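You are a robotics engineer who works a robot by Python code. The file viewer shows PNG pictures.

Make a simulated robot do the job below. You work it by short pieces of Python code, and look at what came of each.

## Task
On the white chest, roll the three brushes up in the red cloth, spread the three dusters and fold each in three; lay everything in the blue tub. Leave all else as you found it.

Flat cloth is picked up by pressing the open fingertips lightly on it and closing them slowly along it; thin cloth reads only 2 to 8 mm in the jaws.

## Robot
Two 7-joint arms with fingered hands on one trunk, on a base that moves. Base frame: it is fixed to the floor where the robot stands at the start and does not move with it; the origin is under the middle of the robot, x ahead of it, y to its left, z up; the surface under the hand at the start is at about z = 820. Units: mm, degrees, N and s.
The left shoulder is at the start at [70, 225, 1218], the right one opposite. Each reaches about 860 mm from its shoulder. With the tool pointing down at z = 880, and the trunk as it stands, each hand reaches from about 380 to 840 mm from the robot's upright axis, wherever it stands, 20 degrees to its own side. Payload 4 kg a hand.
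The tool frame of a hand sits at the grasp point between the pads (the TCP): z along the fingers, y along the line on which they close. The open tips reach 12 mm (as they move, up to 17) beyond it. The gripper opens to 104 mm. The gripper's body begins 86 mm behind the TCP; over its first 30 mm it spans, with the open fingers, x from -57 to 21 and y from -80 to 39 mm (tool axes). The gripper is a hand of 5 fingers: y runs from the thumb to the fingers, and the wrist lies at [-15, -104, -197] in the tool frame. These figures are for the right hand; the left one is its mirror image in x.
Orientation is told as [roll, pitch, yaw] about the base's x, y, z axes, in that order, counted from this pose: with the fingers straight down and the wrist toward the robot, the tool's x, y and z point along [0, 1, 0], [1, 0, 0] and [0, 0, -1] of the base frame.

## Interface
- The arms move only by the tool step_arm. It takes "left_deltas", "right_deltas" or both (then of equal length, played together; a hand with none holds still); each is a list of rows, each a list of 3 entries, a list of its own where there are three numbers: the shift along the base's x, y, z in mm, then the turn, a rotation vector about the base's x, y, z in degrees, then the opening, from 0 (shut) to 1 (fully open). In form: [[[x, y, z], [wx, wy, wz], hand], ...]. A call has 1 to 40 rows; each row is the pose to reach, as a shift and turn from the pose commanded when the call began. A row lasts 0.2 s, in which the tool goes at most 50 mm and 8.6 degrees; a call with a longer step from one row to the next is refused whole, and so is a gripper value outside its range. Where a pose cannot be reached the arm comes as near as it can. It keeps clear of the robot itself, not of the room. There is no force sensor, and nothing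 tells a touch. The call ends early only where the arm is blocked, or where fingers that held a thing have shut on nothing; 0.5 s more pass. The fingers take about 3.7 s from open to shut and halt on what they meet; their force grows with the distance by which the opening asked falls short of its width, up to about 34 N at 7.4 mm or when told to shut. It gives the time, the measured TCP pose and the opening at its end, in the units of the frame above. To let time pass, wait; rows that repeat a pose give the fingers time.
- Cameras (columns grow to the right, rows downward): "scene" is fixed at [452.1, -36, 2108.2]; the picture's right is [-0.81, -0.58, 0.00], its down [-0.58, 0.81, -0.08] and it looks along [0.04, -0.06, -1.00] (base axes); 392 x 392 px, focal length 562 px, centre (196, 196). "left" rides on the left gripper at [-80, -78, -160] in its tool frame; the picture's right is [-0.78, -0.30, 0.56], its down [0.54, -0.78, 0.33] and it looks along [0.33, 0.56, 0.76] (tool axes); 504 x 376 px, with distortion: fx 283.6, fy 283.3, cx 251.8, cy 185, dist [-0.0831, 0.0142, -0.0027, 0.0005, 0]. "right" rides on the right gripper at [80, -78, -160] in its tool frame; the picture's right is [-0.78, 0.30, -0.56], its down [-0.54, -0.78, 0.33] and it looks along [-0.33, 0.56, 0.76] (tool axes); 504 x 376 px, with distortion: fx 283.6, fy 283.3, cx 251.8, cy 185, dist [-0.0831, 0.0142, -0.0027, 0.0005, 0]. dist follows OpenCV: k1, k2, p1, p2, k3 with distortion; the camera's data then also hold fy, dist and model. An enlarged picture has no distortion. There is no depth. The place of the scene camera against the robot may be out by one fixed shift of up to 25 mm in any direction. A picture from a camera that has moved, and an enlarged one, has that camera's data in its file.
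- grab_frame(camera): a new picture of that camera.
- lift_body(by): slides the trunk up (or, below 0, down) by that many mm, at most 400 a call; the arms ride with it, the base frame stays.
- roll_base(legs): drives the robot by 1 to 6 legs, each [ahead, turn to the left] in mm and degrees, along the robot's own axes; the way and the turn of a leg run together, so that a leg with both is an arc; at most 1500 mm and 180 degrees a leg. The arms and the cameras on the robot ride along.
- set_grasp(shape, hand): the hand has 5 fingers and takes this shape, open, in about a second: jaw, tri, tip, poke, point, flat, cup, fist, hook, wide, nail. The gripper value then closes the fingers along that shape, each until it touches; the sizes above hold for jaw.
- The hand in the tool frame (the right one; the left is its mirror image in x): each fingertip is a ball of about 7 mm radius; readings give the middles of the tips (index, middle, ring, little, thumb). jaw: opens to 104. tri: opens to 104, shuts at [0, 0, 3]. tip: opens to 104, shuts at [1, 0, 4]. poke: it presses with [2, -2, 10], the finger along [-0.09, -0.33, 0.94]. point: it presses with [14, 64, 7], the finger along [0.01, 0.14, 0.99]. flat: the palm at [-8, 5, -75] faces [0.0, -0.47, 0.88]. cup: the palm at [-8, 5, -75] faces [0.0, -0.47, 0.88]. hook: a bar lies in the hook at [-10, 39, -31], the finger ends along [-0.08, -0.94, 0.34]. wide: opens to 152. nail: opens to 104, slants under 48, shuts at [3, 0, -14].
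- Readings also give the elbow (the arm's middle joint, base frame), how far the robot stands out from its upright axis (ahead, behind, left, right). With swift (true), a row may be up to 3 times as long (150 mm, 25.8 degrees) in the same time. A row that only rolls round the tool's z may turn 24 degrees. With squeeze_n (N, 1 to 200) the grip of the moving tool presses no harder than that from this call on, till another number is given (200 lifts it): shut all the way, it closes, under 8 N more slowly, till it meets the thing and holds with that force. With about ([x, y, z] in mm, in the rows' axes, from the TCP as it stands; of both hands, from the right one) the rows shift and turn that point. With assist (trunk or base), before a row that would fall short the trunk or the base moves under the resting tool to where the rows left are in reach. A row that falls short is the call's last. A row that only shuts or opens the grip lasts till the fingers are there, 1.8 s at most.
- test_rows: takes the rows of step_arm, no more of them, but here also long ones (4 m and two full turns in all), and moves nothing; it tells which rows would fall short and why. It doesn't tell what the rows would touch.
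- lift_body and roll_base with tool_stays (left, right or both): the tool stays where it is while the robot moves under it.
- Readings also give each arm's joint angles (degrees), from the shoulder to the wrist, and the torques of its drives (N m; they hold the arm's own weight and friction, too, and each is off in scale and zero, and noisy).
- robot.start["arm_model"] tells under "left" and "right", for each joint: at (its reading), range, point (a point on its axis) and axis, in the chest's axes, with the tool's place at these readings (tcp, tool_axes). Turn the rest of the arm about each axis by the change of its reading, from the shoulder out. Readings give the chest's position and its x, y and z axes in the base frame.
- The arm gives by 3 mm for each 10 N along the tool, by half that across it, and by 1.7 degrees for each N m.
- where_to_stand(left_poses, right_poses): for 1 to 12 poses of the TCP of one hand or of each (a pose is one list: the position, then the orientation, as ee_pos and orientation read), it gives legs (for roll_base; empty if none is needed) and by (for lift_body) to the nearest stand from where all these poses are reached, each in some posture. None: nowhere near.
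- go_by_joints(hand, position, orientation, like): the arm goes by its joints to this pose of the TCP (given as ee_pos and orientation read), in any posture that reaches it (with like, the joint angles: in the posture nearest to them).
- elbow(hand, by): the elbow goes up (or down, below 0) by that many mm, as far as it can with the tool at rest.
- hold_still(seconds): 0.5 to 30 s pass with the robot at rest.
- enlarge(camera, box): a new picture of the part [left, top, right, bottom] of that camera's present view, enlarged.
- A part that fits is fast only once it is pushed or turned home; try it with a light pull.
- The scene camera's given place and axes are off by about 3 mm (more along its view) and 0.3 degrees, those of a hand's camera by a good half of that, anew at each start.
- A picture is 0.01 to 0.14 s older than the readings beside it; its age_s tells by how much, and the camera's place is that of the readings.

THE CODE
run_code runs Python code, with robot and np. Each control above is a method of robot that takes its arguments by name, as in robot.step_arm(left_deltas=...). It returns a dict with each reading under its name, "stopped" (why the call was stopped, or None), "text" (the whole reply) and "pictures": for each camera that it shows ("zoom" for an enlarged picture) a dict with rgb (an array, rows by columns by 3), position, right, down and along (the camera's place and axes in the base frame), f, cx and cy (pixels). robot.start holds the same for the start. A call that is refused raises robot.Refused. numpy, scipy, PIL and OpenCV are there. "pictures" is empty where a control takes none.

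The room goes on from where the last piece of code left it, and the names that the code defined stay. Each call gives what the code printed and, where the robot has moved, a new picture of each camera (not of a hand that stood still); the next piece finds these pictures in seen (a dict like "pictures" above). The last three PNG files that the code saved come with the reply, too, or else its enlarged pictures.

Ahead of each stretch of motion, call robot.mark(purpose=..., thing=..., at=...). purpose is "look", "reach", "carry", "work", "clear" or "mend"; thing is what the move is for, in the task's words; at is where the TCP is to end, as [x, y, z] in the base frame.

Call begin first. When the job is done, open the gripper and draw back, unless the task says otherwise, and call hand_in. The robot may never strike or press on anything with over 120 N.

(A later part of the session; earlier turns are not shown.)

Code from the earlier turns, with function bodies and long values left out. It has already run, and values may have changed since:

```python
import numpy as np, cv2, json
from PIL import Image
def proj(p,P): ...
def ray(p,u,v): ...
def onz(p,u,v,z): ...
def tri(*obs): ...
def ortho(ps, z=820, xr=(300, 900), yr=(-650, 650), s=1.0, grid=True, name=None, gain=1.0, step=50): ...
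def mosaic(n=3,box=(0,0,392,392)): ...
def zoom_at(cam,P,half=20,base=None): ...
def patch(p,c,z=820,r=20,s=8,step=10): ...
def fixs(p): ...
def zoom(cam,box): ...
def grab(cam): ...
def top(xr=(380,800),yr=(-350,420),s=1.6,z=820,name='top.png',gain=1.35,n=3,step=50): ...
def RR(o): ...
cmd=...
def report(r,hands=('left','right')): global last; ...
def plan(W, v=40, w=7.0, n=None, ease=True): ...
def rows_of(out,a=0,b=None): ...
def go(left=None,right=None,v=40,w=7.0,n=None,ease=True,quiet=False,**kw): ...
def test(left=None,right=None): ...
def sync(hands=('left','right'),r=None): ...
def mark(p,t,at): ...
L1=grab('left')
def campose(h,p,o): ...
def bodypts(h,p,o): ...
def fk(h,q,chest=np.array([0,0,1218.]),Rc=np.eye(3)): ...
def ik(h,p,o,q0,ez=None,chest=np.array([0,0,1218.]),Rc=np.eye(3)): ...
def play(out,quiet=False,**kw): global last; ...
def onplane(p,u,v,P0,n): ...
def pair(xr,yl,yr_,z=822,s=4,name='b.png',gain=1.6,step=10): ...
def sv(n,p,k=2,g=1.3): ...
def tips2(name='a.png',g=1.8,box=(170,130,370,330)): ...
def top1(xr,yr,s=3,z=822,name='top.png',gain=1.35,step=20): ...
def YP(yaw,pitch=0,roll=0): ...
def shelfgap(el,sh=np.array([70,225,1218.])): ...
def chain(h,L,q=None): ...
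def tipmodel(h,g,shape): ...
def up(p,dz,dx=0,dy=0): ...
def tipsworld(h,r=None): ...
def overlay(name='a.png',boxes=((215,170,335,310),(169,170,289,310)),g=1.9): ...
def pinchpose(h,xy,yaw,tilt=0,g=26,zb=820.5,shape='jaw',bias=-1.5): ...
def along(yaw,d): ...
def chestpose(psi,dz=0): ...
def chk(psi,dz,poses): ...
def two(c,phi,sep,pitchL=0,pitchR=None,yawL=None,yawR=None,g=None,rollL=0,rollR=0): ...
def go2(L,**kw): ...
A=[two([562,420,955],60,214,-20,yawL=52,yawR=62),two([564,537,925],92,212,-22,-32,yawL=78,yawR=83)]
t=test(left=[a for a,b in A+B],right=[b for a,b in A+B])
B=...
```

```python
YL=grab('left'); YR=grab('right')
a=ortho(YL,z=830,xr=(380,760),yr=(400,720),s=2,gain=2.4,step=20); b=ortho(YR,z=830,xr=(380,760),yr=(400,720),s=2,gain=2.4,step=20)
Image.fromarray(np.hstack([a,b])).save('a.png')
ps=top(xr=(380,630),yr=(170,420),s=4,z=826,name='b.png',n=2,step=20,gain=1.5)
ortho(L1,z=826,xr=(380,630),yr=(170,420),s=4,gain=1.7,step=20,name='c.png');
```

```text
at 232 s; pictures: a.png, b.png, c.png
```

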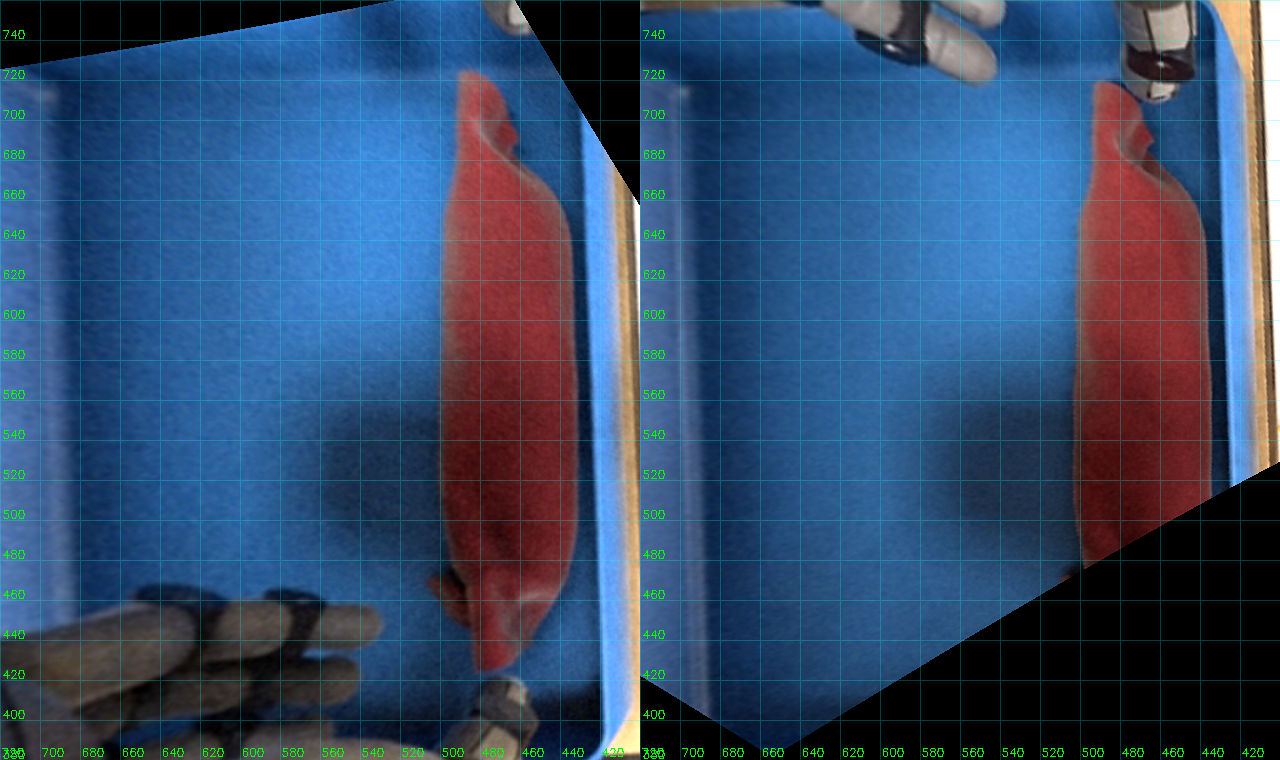

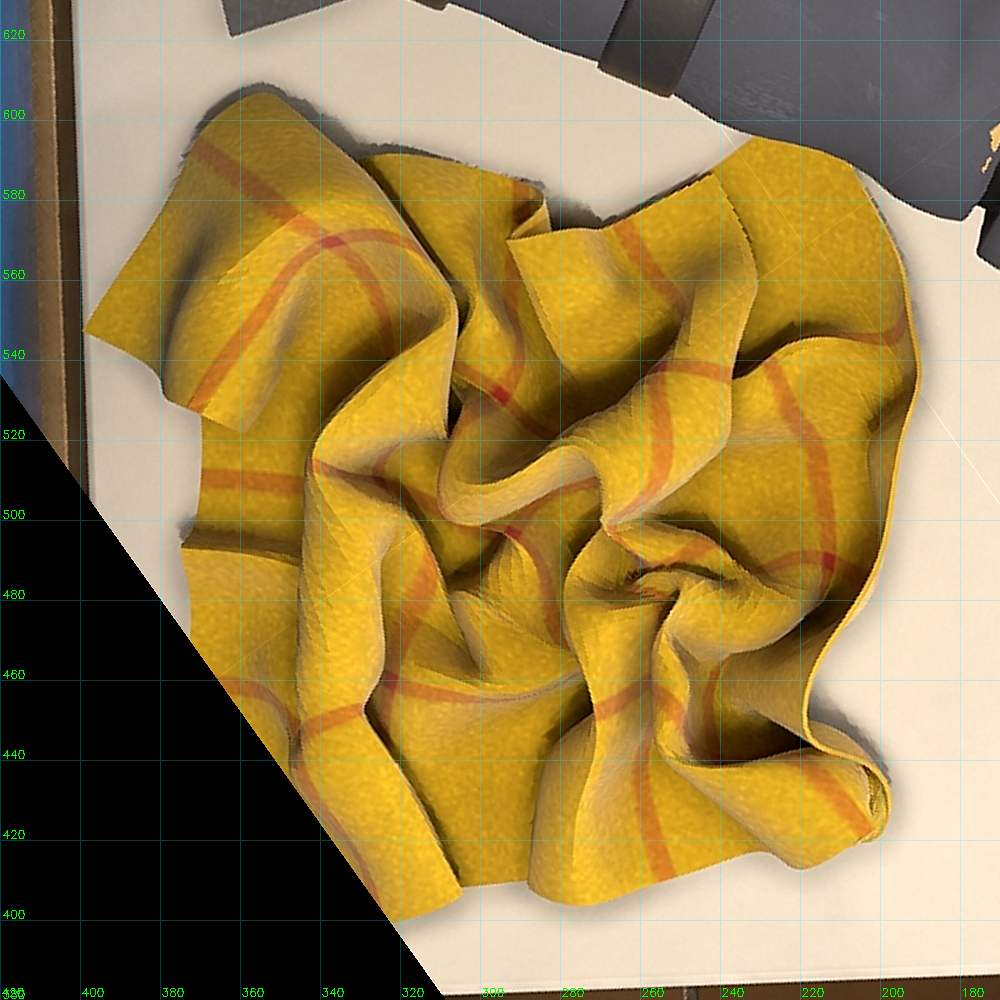

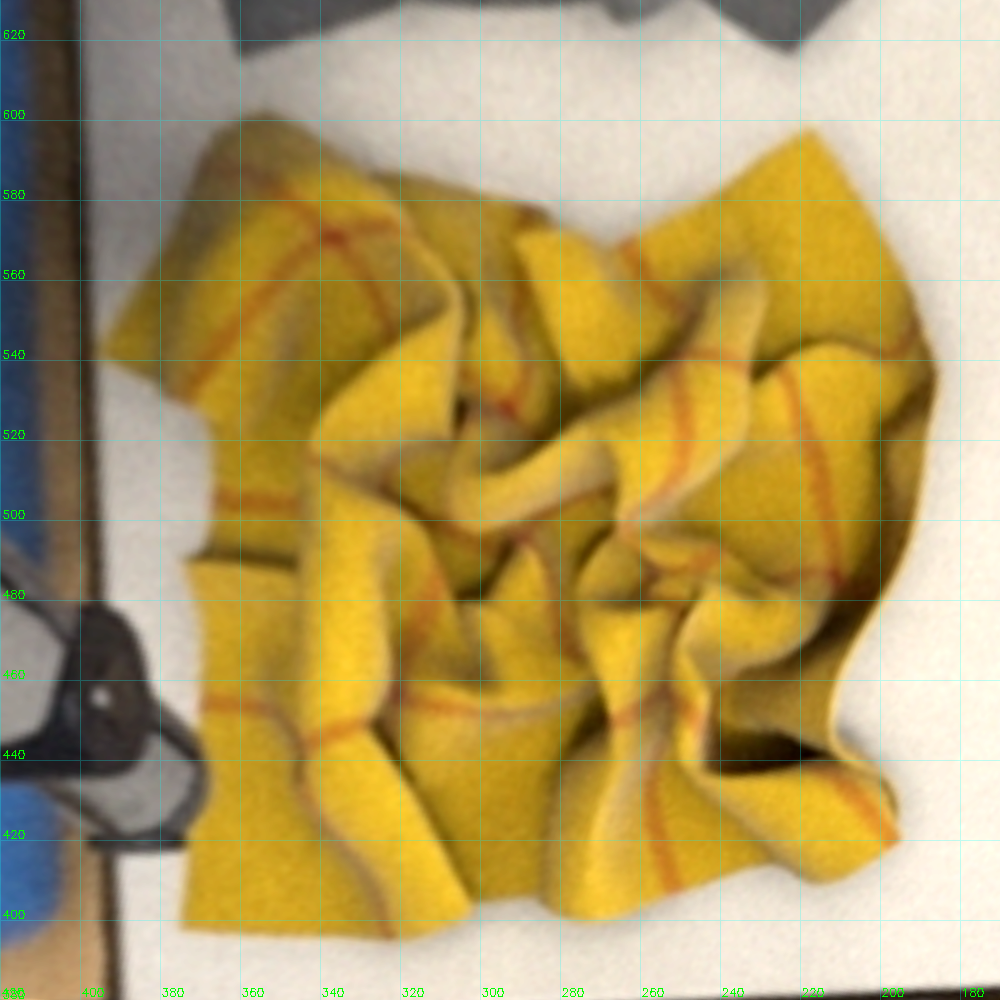

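```python
pl,ol=pinchpose('left',(556,374),-29,3,g=34,zb=821.3,bias=0.3); pr,orr=pinchpose('right',(574,218),8,0,g=34,zb=821.3,bias=0.6)
print(pl,ol,pr,orr)
WL=[([510,385,935],[0,0,15],34)]; WR=[([585,205,930],[0,0,30],34)]
for psi in(54,0):
    for row in chk(psi,-100,{'left':[WL[0][:2]],'right':[WR[0][:2]]}): print(psi,row)
for row in chk(0,-100,{'left':[(pl,ol)],'right':[(pr,orr)]}): print(row)
print(bodypts('left',*WL[0][:2]),bodypts('right',*WR[0][:2]),bodypts('left',pl,ol),bodypts('right',pr,orr))
t=test(left=WL,right=WR)
```

```text
[557.18918247 376.55076811 832.04825654] [3, -1.4750975338921477, -29] [574.26819084 215.00820905 831.8982302 ] [0, -0.8086287353384677, 8]
54 ('l', [86, -7, -80, 59, 64, -64, 30], 0.0, [99, 415, 1100])
54 ('r', [56, 69, -48, 120, 50, -90, 66], 0.0, [536, -160, 1055])
0 ('l', [89, 80, -86, 118, 61, -71, 57], 0.0, [148, 546, 1118])
0 ('r', [77, -12, -68, 63, 43, -77, 40], 0.0, [382, -137, 1052])
('l', [73, 74, -85, 97, 85, -41, -7], 0.0, [177, 536, 1087])
('r', [66, -19, -73, 58, 24, -80, 64], 0.0, [353, -101, 1000])
{'wrist': array([ 406.,  373., 1132.]), 'cam': array([ 455.,  288., 1095.]), 'z': array([ 0.,  0., -1.])} {'wrist': array([ 502.,  140., 1127.]), 'cam': array([ 477.,  235., 1090.]), 'z': array([ 0.,  0., -1.])} {'wrist': array([ 464.,  434., 1027.]), 'cam': array([443., 339., 986.]), 'z': array([ 0.05,  0.03, -1.  ])} {'wrist': array([ 471.,  185., 1027.]), 'cam': array([484., 283., 991.]), 'z': array([ 0.01,  0.  , -1.  ])}
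every row is in reach
left fingertips at the last pose, as now bent (base frame): [[534.0, 385.0, 931.0], [530.0, 402.0, 931.0], [526.0, 418.0, 934.0], [524.0, 432.0, 947.0], [486.0, 380.0, 932.0]]
right fingertips at the last pose, as now bent (base frame): [[602.0, 222.0, 926.0], [611.0, 207.0, 926.0], [619.0, 194.0, 930.0], [629.0, 181.0, 942.0], [563.0, 192.0, 927.0]]
at 232 s; pictures: scene
```

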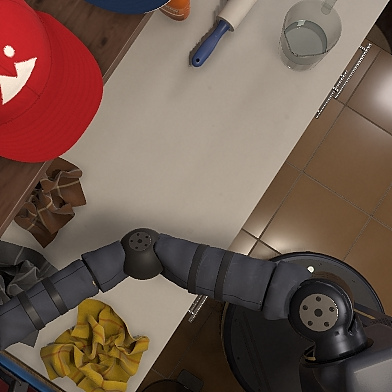

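```python
pr,orr=pinchpose('right',(574,216),14,0,g=34,zb=821.3,bias=0.6)
mark('reach','yellow duster',WL[0][0])
go(left=[([505,390,925],[0,-5,15],34)],right=[([590,200,925],[0,-5,32],34)],v=35,w=8)
r=robot.elbow(hand='left',by=-110); report(r,['left'])
r=robot.roll_base(legs=[[0,-54]],tool_stays='both'); report(r); print(r['robot x, y, heading'],r['chest position'],r['stands out']); sync()
```

```text
left pos [504.9, 390.0, 925.7] err [-0.1  0.   0.7] ori [0.0, -5.3, 14.8] gap 33.7 elbow [79.0, 435.0, 1096.0]
   tips [[-6.3, 24.8, 4.8], [11.0, 24.6, 4.0], [27.9, 23.3, 0.4], [41.5, 26.4, -12.3], [-0.3, -23.7, 2.5]] q [85.7, -2.3, -84.6, 67.2, 60.3, -57.5, 36.2]
right pos [589.7, 199.1, 925.5] err [-0.3 -0.9  0.5] ori [-0.1, -5.2, 31.9] gap 33.3 elbow [531.0, -183.0, 1064.0]
   tips [[5.8, 23.7, 3.5], [-10.6, 23.3, 4.2], [-27.0, 23.8, -0.5], [-43.0, 26.2, -12.1], [-0.6, -25.1, 2.9]] q [53.0, 73.5, -49.6, 124.2, 45.2, -83.2, 67.8]
left pos [505.1, 390.3, 925.1] err [0.1 0.3 0.1] ori [0.0, -5.2, 14.9] gap 33.7 elbow [99.0, 374.0, 987.0]
   tips [[-6.3, 24.8, 4.8], [11.0, 24.6, 4.0], [27.9, 23.3, 0.4], [41.5, 26.4, -12.3], [-0.3, -23.7, 2.5]] q [63.1, -12.4, -47.6, 67.1, 29.5, -76.1, 16.3]
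left pos [504.4, 391.4, 924.8] err [-0.6  1.4 -0.2] ori [0.1, -5.2, 15.3] gap 33.7 elbow [153.0, 489.0, 938.0]
   tips [[-6.3, 24.8, 4.8], [11.0, 24.6, 4.0], [27.9, 23.3, 0.4], [41.5, 26.4, -12.3], [-0.3, -23.7, 2.5]] q [19.3, 52.9, 0.2, 121.8, 38.6, -93.1, 35.9]
right pos [588.9, 201.7, 924.9] err [-1.1  1.7 -0.1] ori [0.0, -5.0, 32.3] gap 33.3 elbow [383.0, -156.0, 1036.0]
   tips [[5.8, 23.7, 3.5], [-10.6, 23.3, 4.2], [-27.0, 23.8, -0.5], [-43.0, 26.2, -12.1], [-0.6, -25.1, 2.9]] q [73.7, -8.7, -68.2, 69.5, 39.1, -72.9, 39.7]
[2.0, 2.7, -0.1] [-0.1, 0.5, 1119.0] [650.0, 270.0, 570.0, 310.0]
at 244 s; pictures: scene, right, left
```

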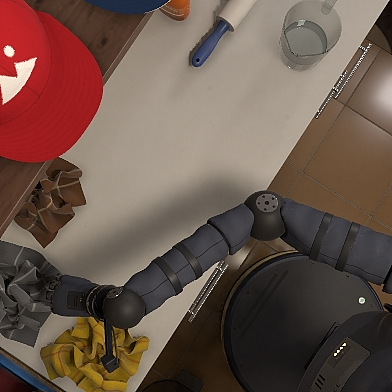

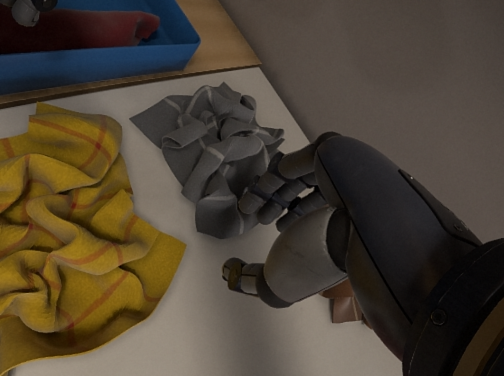

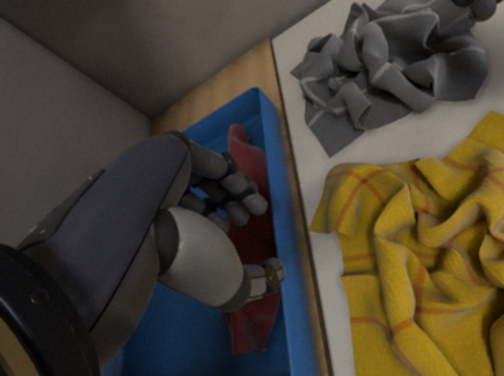

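```python
a=ortho(grab('left'),z=823,xr=(500,630),yr=(320,430),s=5,gain=1.8,step=10); b=ortho(grab('right'),z=823,xr=(500,630),yr=(170,280),s=5,gain=1.8,step=10)
Image.fromarray(np.hstack([a,b])).save('b.png')
mark('reach','yellow duster',pl)
go(left=[(up(pl,60,-8,4),[2,-2,-18],34),(up(pl,24),ol,34)],right=[(up(pr,60,4,-3),[0,-2,18],34),(up(pr,24),orr,34)],v=[22,12])
overlay('a.png',boxes=((200,140,370,330),(134,140,304,330)))
```

```text
left pos [556.8, 376.4, 855.8] err [-0.4 -0.2 -0.2] ori [2.8, -1.6, -28.9] gap 33.7 elbow [178.0, 480.0, 938.0]
   tips [[-6.3, 24.8, 4.8], [11.0, 24.6, 4.0], [27.9, 23.3, 0.4], [41.5, 26.4, -12.3], [-0.3, -23.7, 2.5]] q [25.7, 50.9, -8.6, 97.9, 63.7, -75.7, -16.7]
right pos [574.9, 213.1, 855.7] err [ 0.3  0.  -0.2] ori [0.2, -0.7, 13.9] gap 33.3 elbow [379.0, -123.0, 1054.0]
   tips [[5.8, 23.7, 3.5], [-10.6, 23.3, 4.2], [-27.0, 23.8, -0.5], [-43.0, 26.2, -12.1], [-0.6, -25.1, 2.9]] q [78.0, -14.2, -86.2, 61.6, 42.4, -73.3, 66.8]
left [[575.7 359.  851.4]
 [583.8 374.3 853. ]
 [536.  387.7 852.6]]
right [[596.5 224.4 852.5]
 [600.1 208.4 851.7]
 [550.7 206.5 852.5]]
at 246 s; pictures: scene, right, left, b.png, a.png
```

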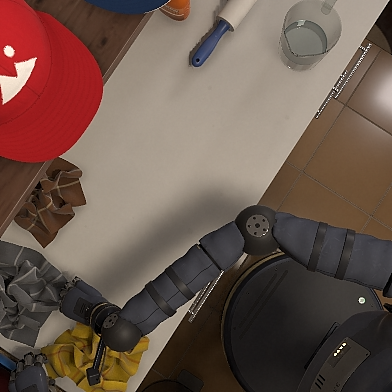

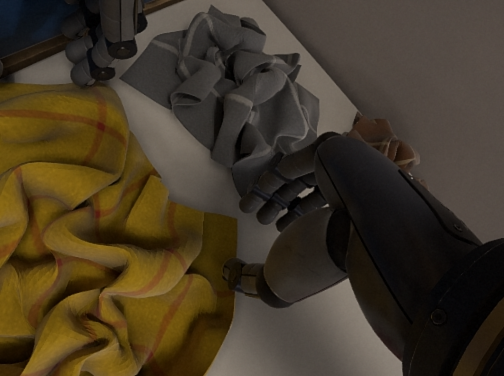

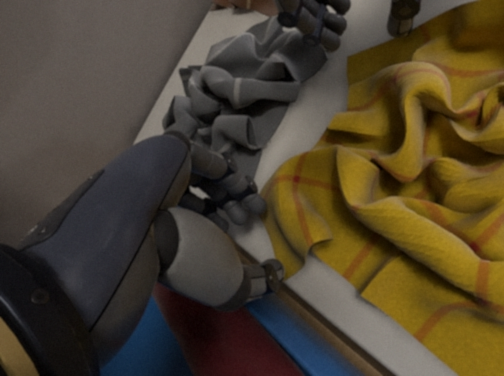

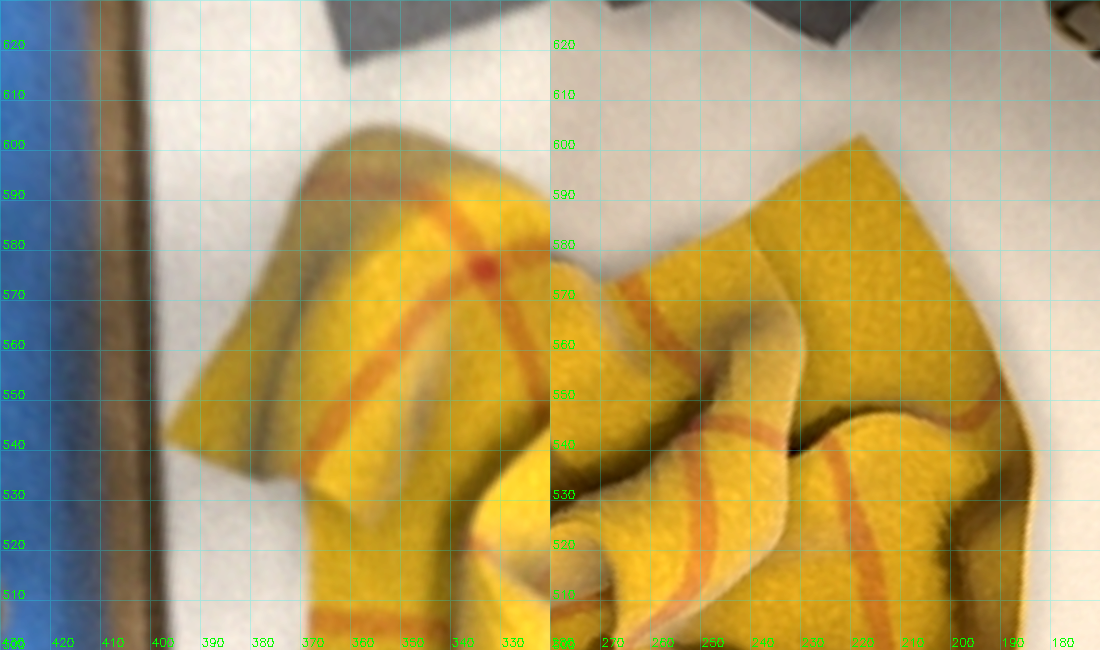

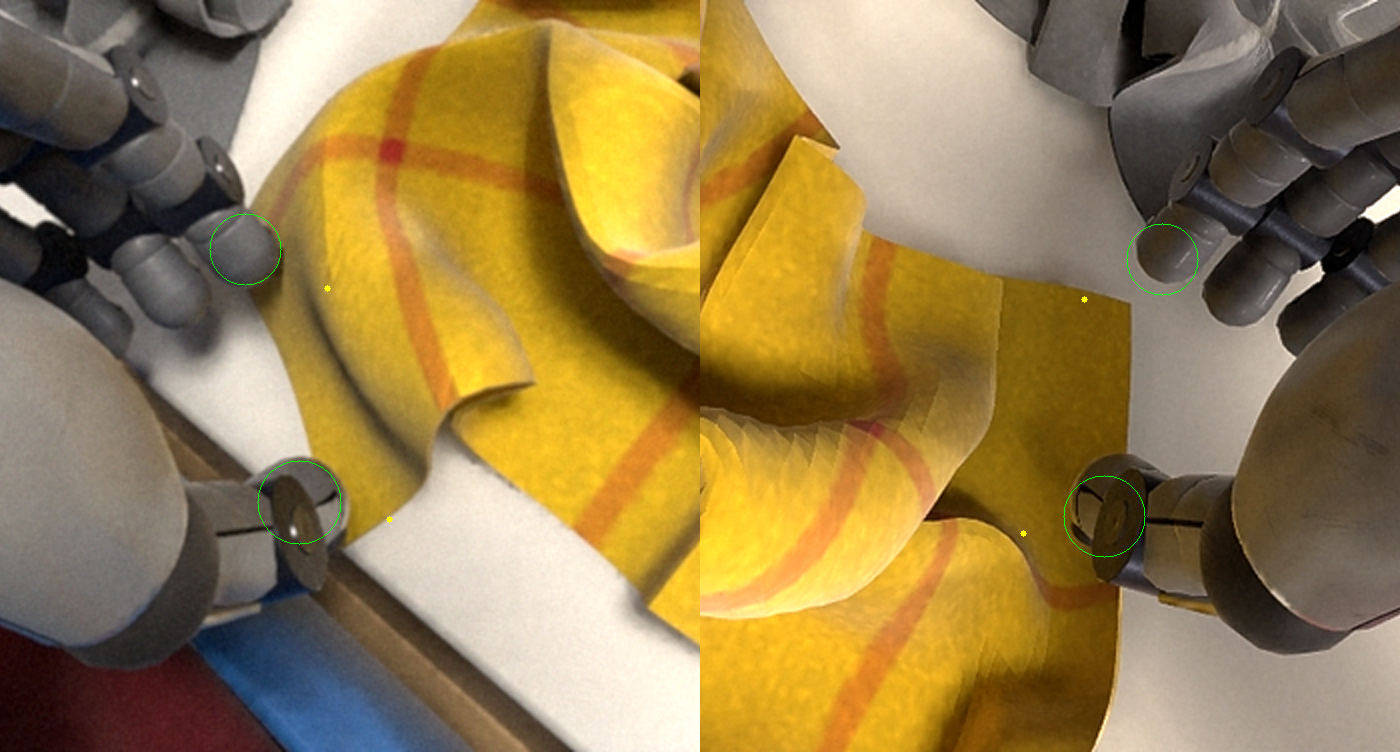

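```python
pl=up(pl,0,-1,1); pr=up(pr,0,4,0)
go(left=[(pl,ol,34)],right=[(pr,orr,34)],v=8)
mark('work','yellow duster',pl)
go(left=[(up(pl,-0.3)+along(-29,8),[ol[0],ol[1]-1.5,ol[2]],0)],right=[(up(pr,-0.3)-along(14,6),orr,0)],n=12,ease=False,squeeze_n=14)
overlay('a.png',boxes=((200,140,370,330),(134,140,304,330)))
```

```text
left pos [555.8, 377.2, 833.2] err [-0.4 -0.4  1.2] ori [2.9, -1.7, -28.8] gap 34.2 elbow [170.0, 477.0, 930.0]
   tips [[-6.3, 24.8, 4.8], [11.0, 24.6, 4.0], [27.9, 23.3, 0.4], [41.5, 26.4, -12.3], [-0.3, -23.7, 2.5]] q [23.0, 50.2, -8.6, 97.0, 62.9, -72.8, -18.0]
right pos [578.2, 213.5, 833.3] err [-0.4  0.4  1.4] ori [0.2, -0.7, 14.0] gap 33.8 elbow [375.0, -120.0, 1043.0]
   tips [[5.8, 23.7, 3.5], [-10.6, 23.3, 4.2], [-27.0, 23.8, -0.5], [-43.0, 26.2, -12.1], [-0.9, -23.9, 3.2]] q [75.8, -14.8, -87.2, 59.2, 40.8, -70.8, 66.5]
left pos [562.7, 373.7, 833.8] err [-0.5  0.   2.1] ori [2.9, -3.0, -28.8] gap 8.3 elbow [173.0, 474.0, 928.0]
   tips [[-7.7, 11.1, 2.7], [11.1, 8.7, 2.0], [27.8, 7.2, 0.8], [42.2, 14.3, -12.6], [-0.7, -2.6, 0.1]] q [23.5, 49.4, -8.8, 96.4, 62.6, -71.7, -18.4]
right pos [572.5, 211.7, 833.5] err [-0.3  0.1  1.9] ori [0.2, -0.8, 14.0] gap 0.0 elbow [376.0, -124.0, 1041.0]
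   tips [[5.9, 6.2, 4.9], [-10.7, 4.5, 4.1], [-26.8, 0.3, 0.4], [-43.1, 3.1, -12.8], [-0.7, -4.5, 3.4]] q [75.6, -14.1, -87.3, 61.3, 40.3, -71.7, 67.6]
left [[568.9 361.7 831.3]
 [575.8 379.3 832.8]
 [560.1 374.3 833.5]]
right [[577.1 219.  828.7]
 [579.5 202.4 829.4]
 [568.3 210.  830. ]]
at 251 s; pictures: scene, right, left, a.png
```

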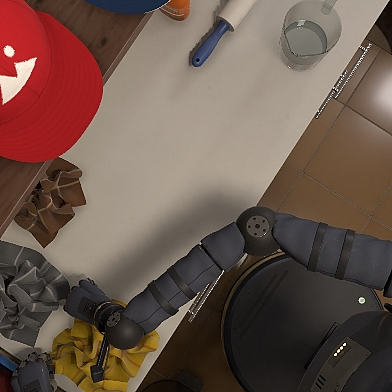

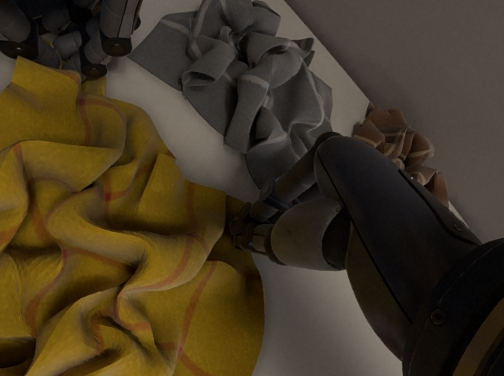

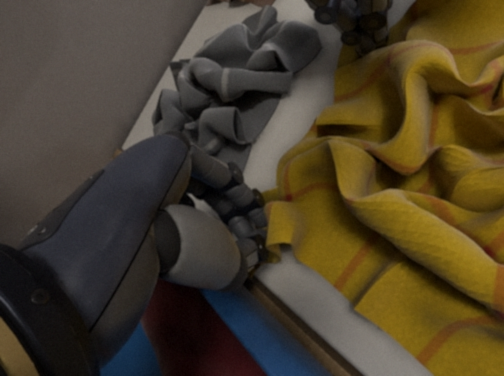

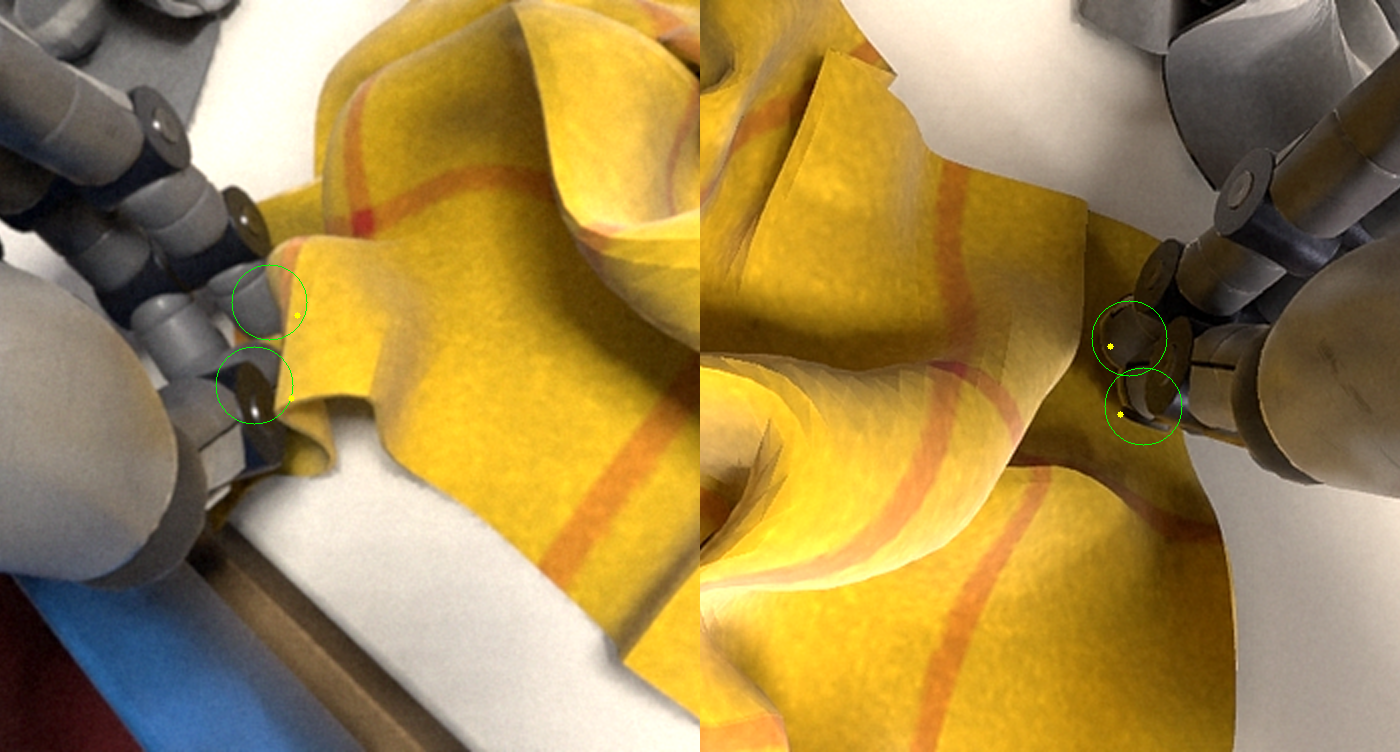

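```python
pr,orr=pinchpose('right',(575,224),84,6,g=38,zb=821.0,bias=0.6); print(pr,orr,chk(0,-100,{'right':[(pr,orr)]}))
mark('mend','yellow duster',pr)
go(right=[(up(cmd['right']['p'],22),[0,-1,24],14),(up(pr,28),orr,38),(up(pr,18),orr,38)],v=[10,20,10],w=8)
overlay('a.png',boxes=((200,140,370,330),(134,140,304,330)))
ortho(grab('right'),z=823,xr=(500,630),yr=(160,290),s=5,gain=1.8,step=10,name='b.png');
```

```text
[577.57276487 223.53512926 831.89034396] [-6, -1.3748336443538616, 84] [('r', [70, -14, -68, 46, 73, -58, -35], 0.0, [369, -129, 1015])]
right pos [577.0, 223.7, 850.6] err [-0.6  0.2  0.7] ori [-5.7, -1.4, 83.8] gap 37.1 elbow [384.0, -140.0, 1055.0]
   tips [[6.4, 25.6, 3.5], [-10.8, 25.8, 4.1], [-28.1, 27.1, 1.0], [-42.0, 28.8, -12.0], [-1.6, -27.4, 2.7]] q [77.9, -11.3, -82.5, 48.0, 88.5, -52.6, -31.7]
left [[569.3 364.3 830.6]
 [576.3 379.  833. ]
 [559.7 375.5 833.9]]
right [[573.8 249.9 847.1]
 [590.9 248.2 848.2]
 [575.9 196.3 847.4]]
at 254 s; pictures: scene, right, a.png, b.png
```

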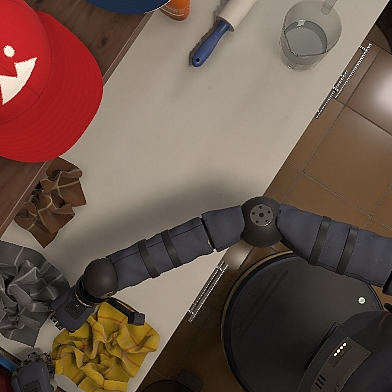

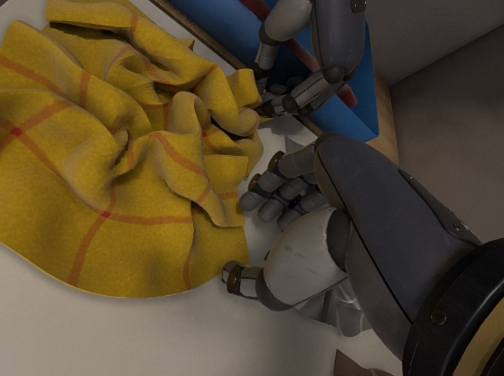

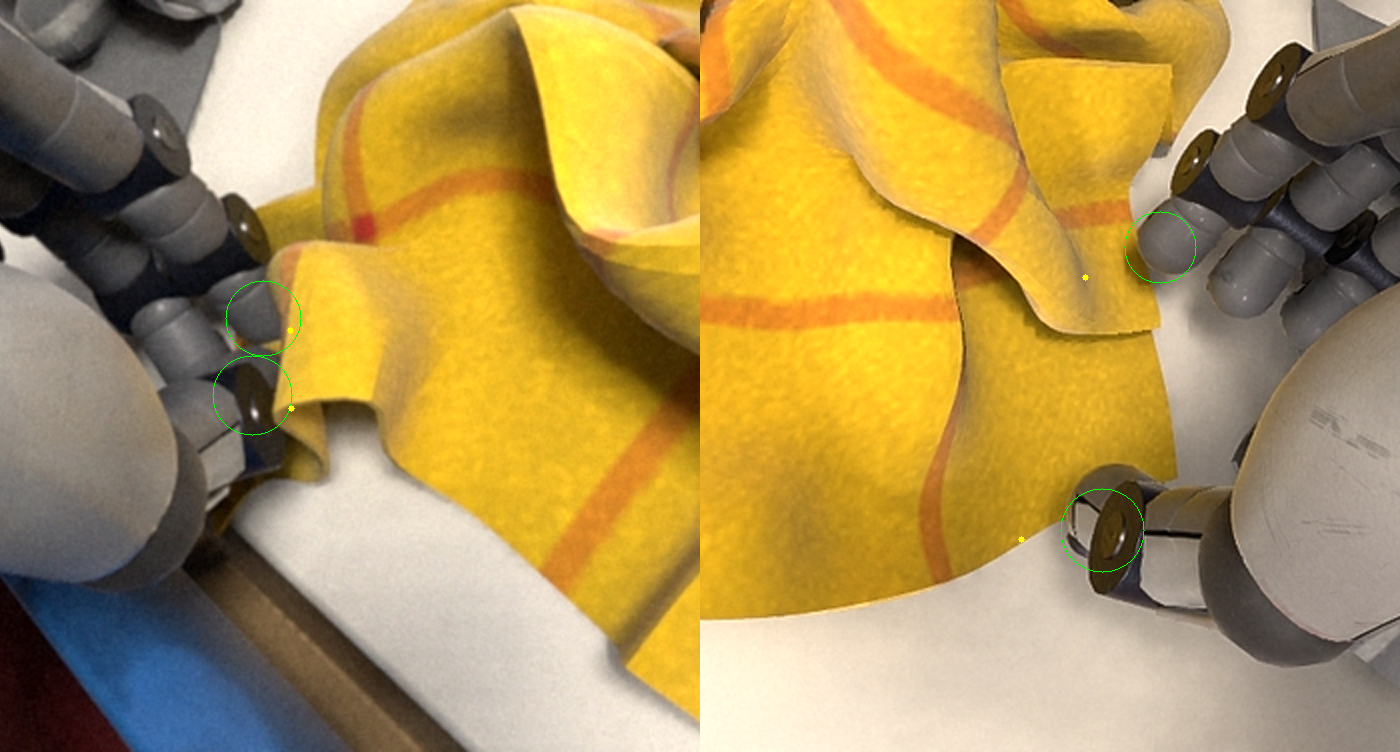

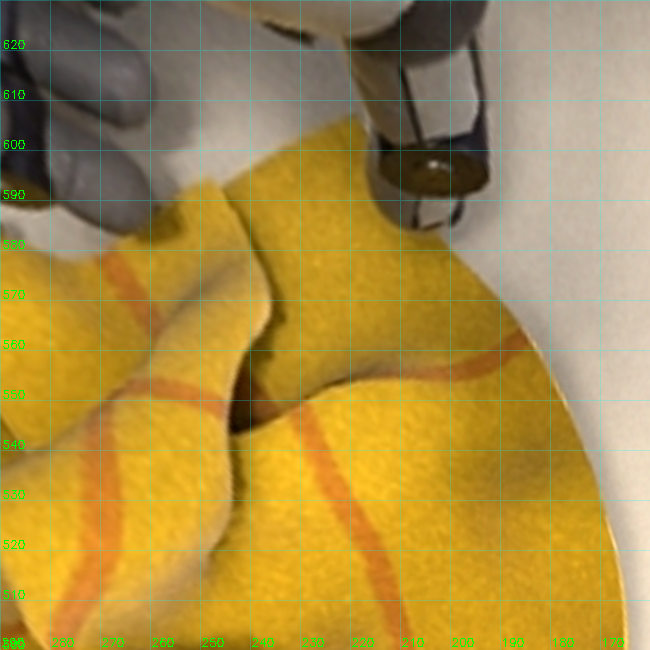

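```python
pr,orr=pinchpose('right',(582,222),86,5,g=28,zb=821.3,bias=-1.0)
go(right=[(up(pr,10),orr,28),(pr,orr,28)],v=6)
mark('work','yellow duster',pr)
go(right=[(up(pr,-0.3)+along(86,7),[orr[0],orr[1]-1.5,orr[2]],0)],n=11,ease=False,squeeze_n=14)
overlay('a.png',boxes=((200,140,370,330),(134,140,304,330)))
```

```text
right pos [584.4, 221.4, 834.2] err [-0.2 -0.1  2.1] ori [-5.1, -3.3, 85.9] gap 27.7 elbow [380.0, -136.1, 1044.0]
   tips [[6.2, 21.0, 3.7], [-11.4, 21.2, 3.7], [-27.6, 20.7, 0.6], [-42.5, 23.0, -12.0], [-0.1, -22.0, 3.3]] q [75.9, -12.1, -81.4, 43.3, 92.4, -51.7, -40.0]
right pos [584.8, 228.4, 834.4] err [-0.3 -0.1  2.6] ori [-5.2, -4.8, 85.8] gap 0.0 elbow [378.0, -132.0, 1041.0]
   tips [[5.4, 3.8, 4.3], [-11.5, 3.8, 5.1], [-28.1, -1.0, -0.6], [-41.8, 1.7, -11.7], [-1.5, -6.1, 4.4]] q [75.2, -12.7, -80.5, 42.4, 92.6, -50.6, -41.2]
left [[568.8 364.2 830.7]
 [575.8 378.9 833.1]
 [560.8 375.4 832.9]]
right [[580.1 232.9 830. ]
 [597.  231.6 830.7]
 [586.3 222.6 829.7]]
at 258 s; pictures: scene, right, a.png
```

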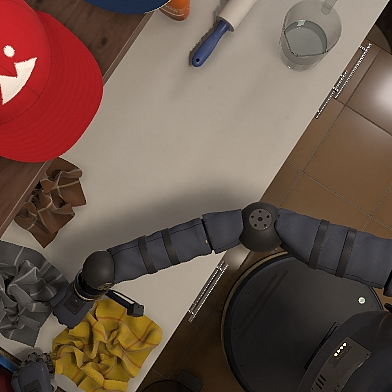

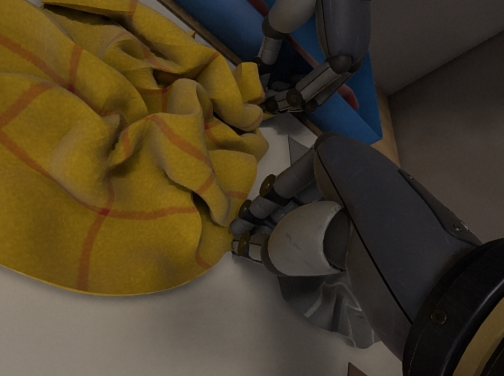

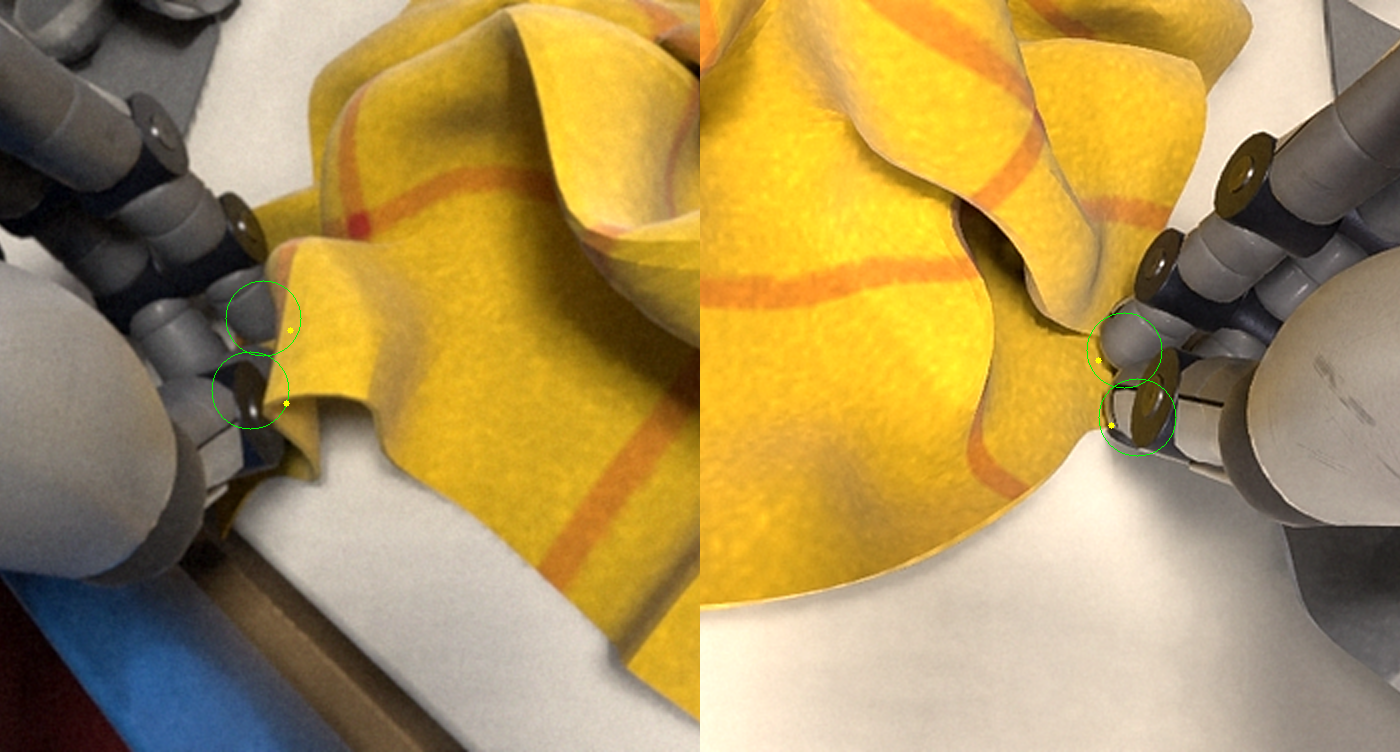

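```python
mark('mend','yellow duster',up(pr,20))
go(right=[(up(cmd['right']['p'],14),None,10),(up(pr,24,-4,0),[-5,-1,86],42)],v=8)
Rp=zoom('right',[120,130,340,330]); ortho(Rp,z=823,xr=(520,630),yr=(170,290),s=6,gain=1.8,step=10,name='b.png')
Lp=grab('left'); u,v=proj(Lp,[580,225,825]); print(u,v); sv('a.png',zoom('left',[u-70,0,u+70,v+70]),k=2,g=2)
```

```text
right pos [580.4, 221.4, 856.7] err [-0.2 -0.1  0.6] ori [-5.0, -1.3, 85.8] gap 40.9 elbow [384.0, -136.0, 1064.0]
   tips [[5.4, 27.3, 4.0], [-11.1, 28.4, 4.4], [-28.0, 28.1, -0.2], [-42.7, 31.0, -12.4], [-1.1, -29.8, 3.1]] q [79.8, -12.0, -84.2, 44.9, 94.8, -53.4, -36.7]
357.744708646245 57.068535663797604
at 260 s; pictures: scene, right, b.png, a.png
```

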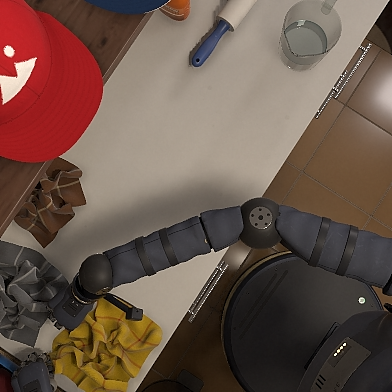

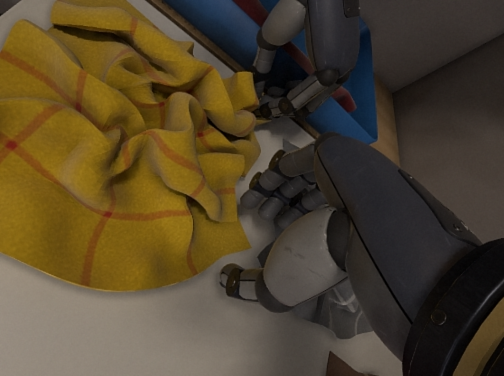

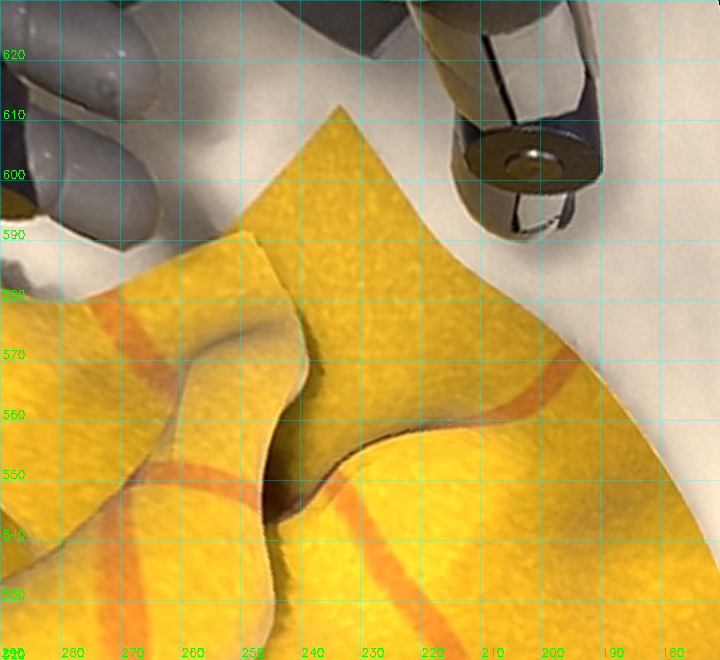

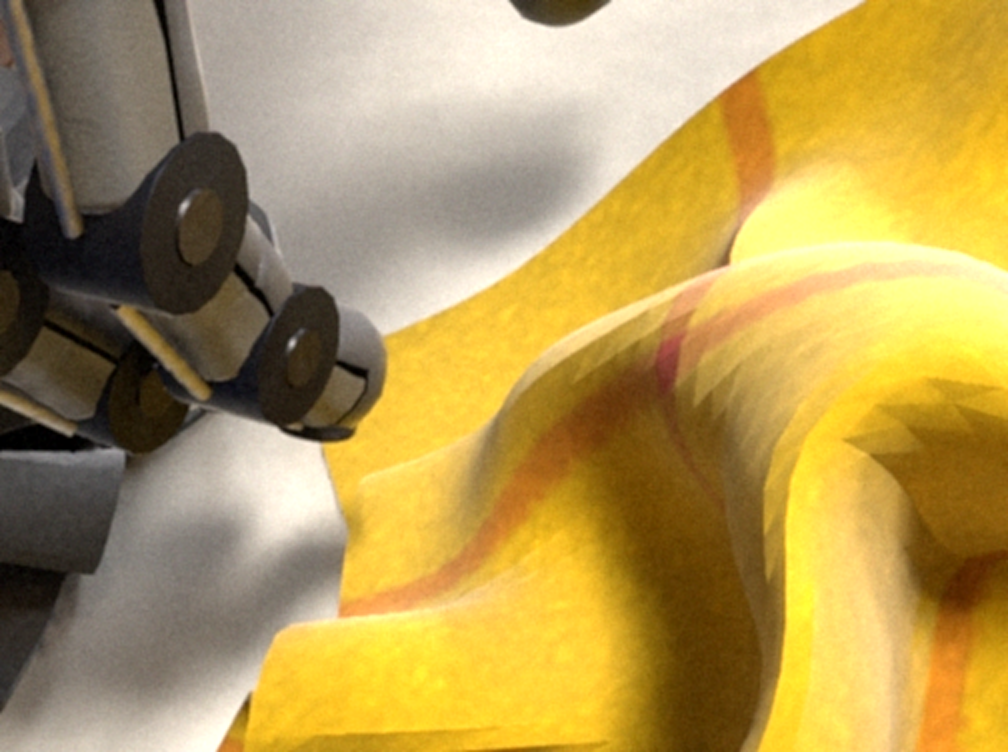

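```python
def dzs(h): t=tipsworld(h); return round(t[0,2],1),round(t[4,2],1)
pr,orr=pinchpose('right',(576,231),92,8,g=41,zb=821.8,bias=-0.2); print(chk(0,-100,{'right':[(pr,orr)]}))
go(right=[(up(pr,12),orr,41),(pr,orr,41)],v=6); print(tipsworld('right')[[0,4]].round(1))
overlay('b.png',boxes=((200,140,370,330),(134,140,304,330)))
mark('work','yellow duster',pr)
go(right=[(up(pr,-0.3)+along(92,6),orr,0)],n=14,ease=False,squeeze_n=14)
overlay('a.png',boxes=((200,140,370,330),(134,140,304,330)))
```

```text
[('r', [77, -14, -83, 41, 96, -52, -48], 0.0, [377, -124, 1049])]
right pos [577.9, 230.7, 834.0] err [-0.6 -0.1  1.2] ori [-8.0, -2.4, 92.1] gap 41.6 elbow [378.0, -126.0, 1048.0]
   tips [[5.4, 27.3, 4.0], [-11.1, 28.4, 4.4], [-28.0, 29.0, -0.7], [-42.7, 31.0, -12.4], [0.8, -28.1, 3.0]] q [76.5, -13.8, -82.8, 41.8, 95.2, -52.2, -47.2]
[[572.1 258.  830.4]
 [578.5 202.8 829.7]]
left [[569.1 364.3 830.7]
 [576.1 379.  833.1]
 [561.1 375.5 832.9]]
right [[572.1 258.  830.4]
 [588.5 259.6 832.4]
 [578.5 202.8 829.7]]
right pos [578.2, 236.1, 834.3] err [-0.1 -0.7  1.8] ori [-8.0, -2.4, 92.1] gap 1.4 elbow [376.0, -118.0, 1049.0]
   tips [[6.2, 6.7, 3.6], [-11.4, 7.6, 3.5], [-27.5, 4.4, -0.7], [-43.3, 6.7, -12.8], [0.0, -3.2, 2.1]] q [76.6, -15.2, -82.4, 39.7, 95.3, -52.4, -48.0]
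left [[569.1 364.2 830.7]
 [576.1 378.9 833.1]
 [561.1 375.4 832.9]]
right [[572.3 242.8 830.2]
 [589.7 244.2 832.7]
 [578.6 233.  832.1]]
at 267 s; pictures: scene, right, b.png, a.png
```

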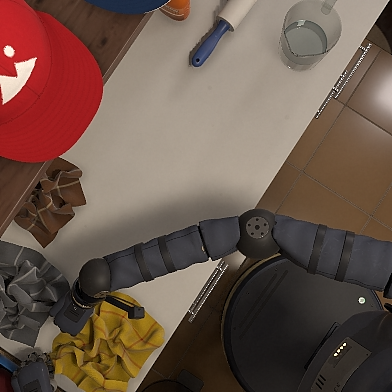

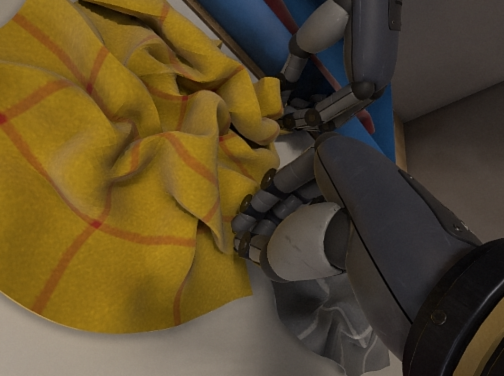

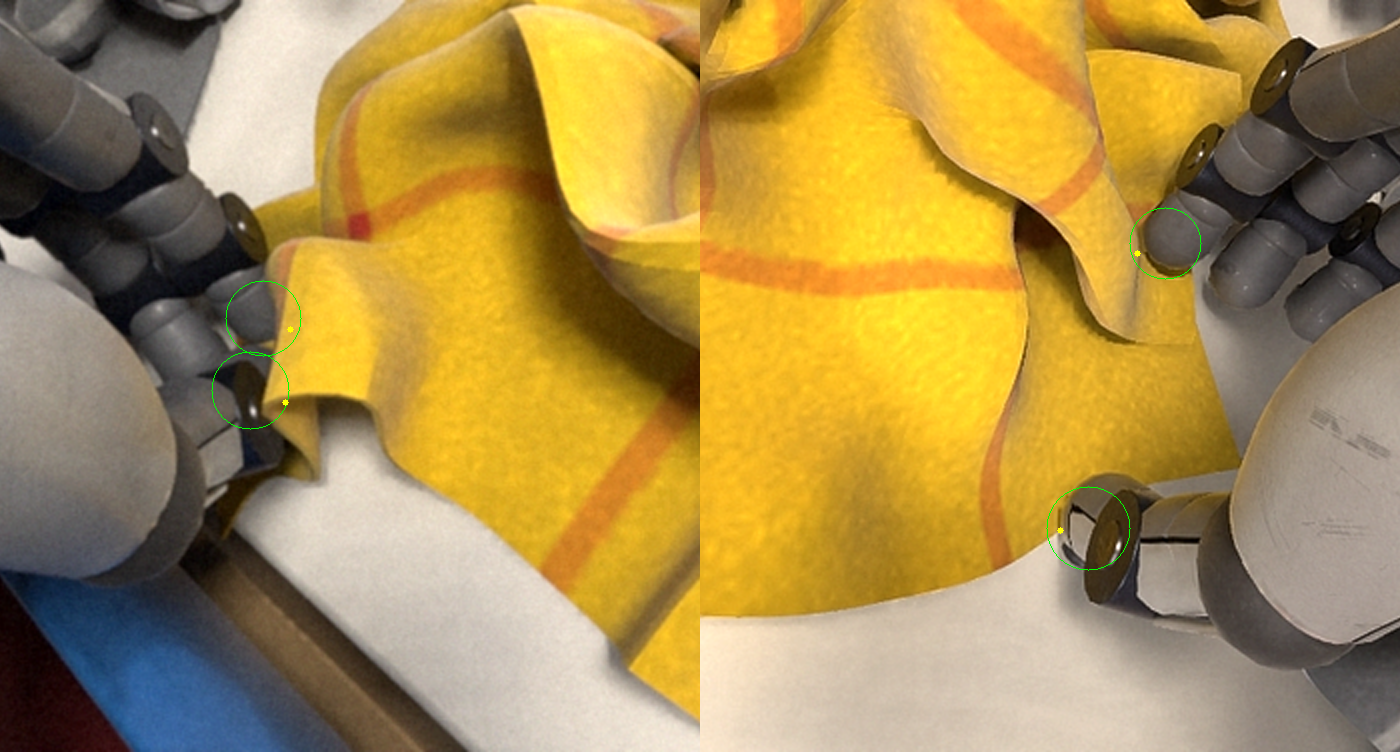

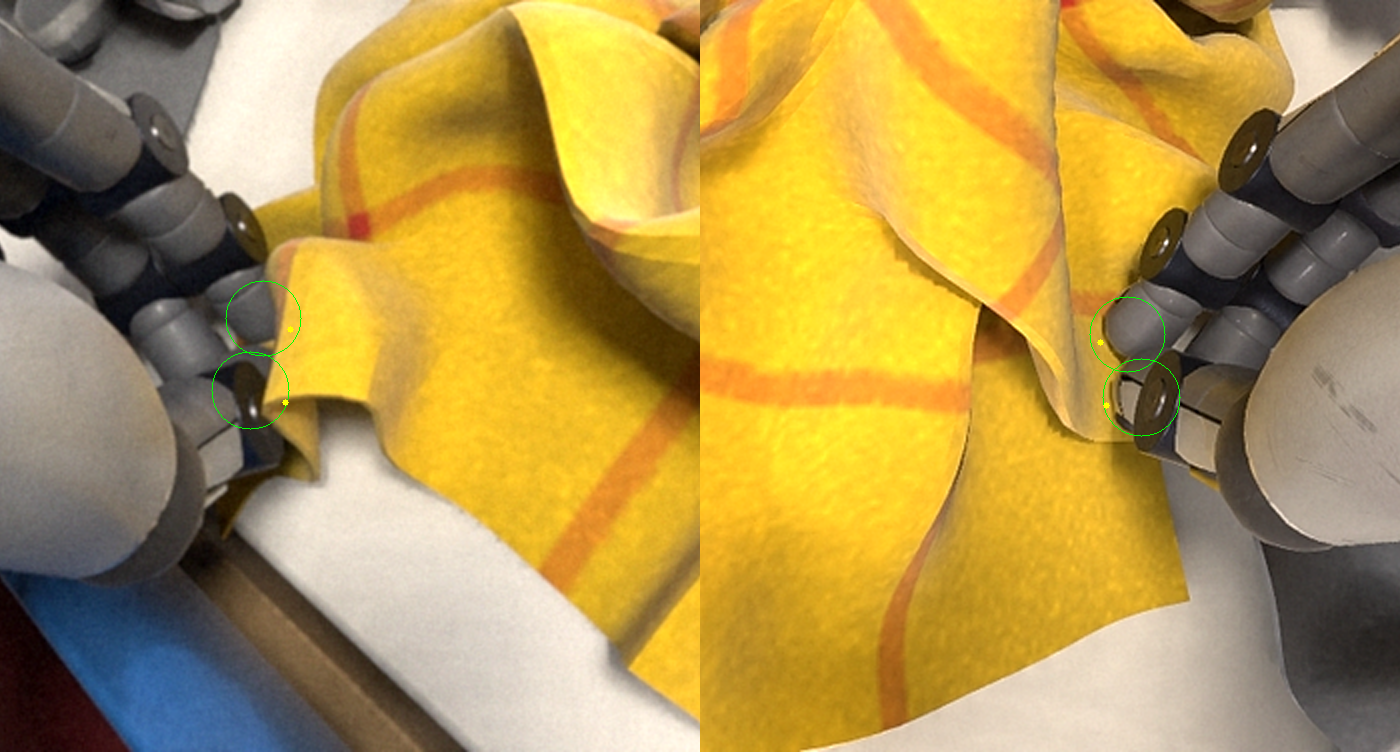

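```python
mark('mend','yellow duster',up(pr,20))
go(right=[(up(cmd['right']['p'],14),None,10),(up(pr,24,0,-14),[-4,-1,90],44)],v=8)
Rp=zoom('right',[120,130,340,330]); ortho(Rp,z=822,xr=(520,630),yr=(160,280),s=6,gain=1.8,step=10,name='b.png')
Lp=grab('left'); u,v=proj(Lp,[580,215,825]); Lz=zoom('left',[u-70,0,u+70,v+70]); ortho(Lz,z=822,xr=(520,630),yr=(160,280),s=6,gain=1.8,step=10,name='a.png');
```

```text
right pos [578.3, 216.6, 857.4] err [-0.2 -0.2  0.6] ori [-4.2, -1.1, 89.9] gap 43.7 elbow [383.0, -132.0, 1061.0]
   tips [[5.8, 28.3, 3.6], [-11.1, 29.0, 3.8], [-27.6, 28.8, 0.8], [-44.0, 31.5, -12.0], [0.0, -29.9, 2.8]] q [78.9, -12.6, -81.0, 42.4, 95.9, -57.2, -43.3]
at 269 s; pictures: scene, right, b.png, a.png
```

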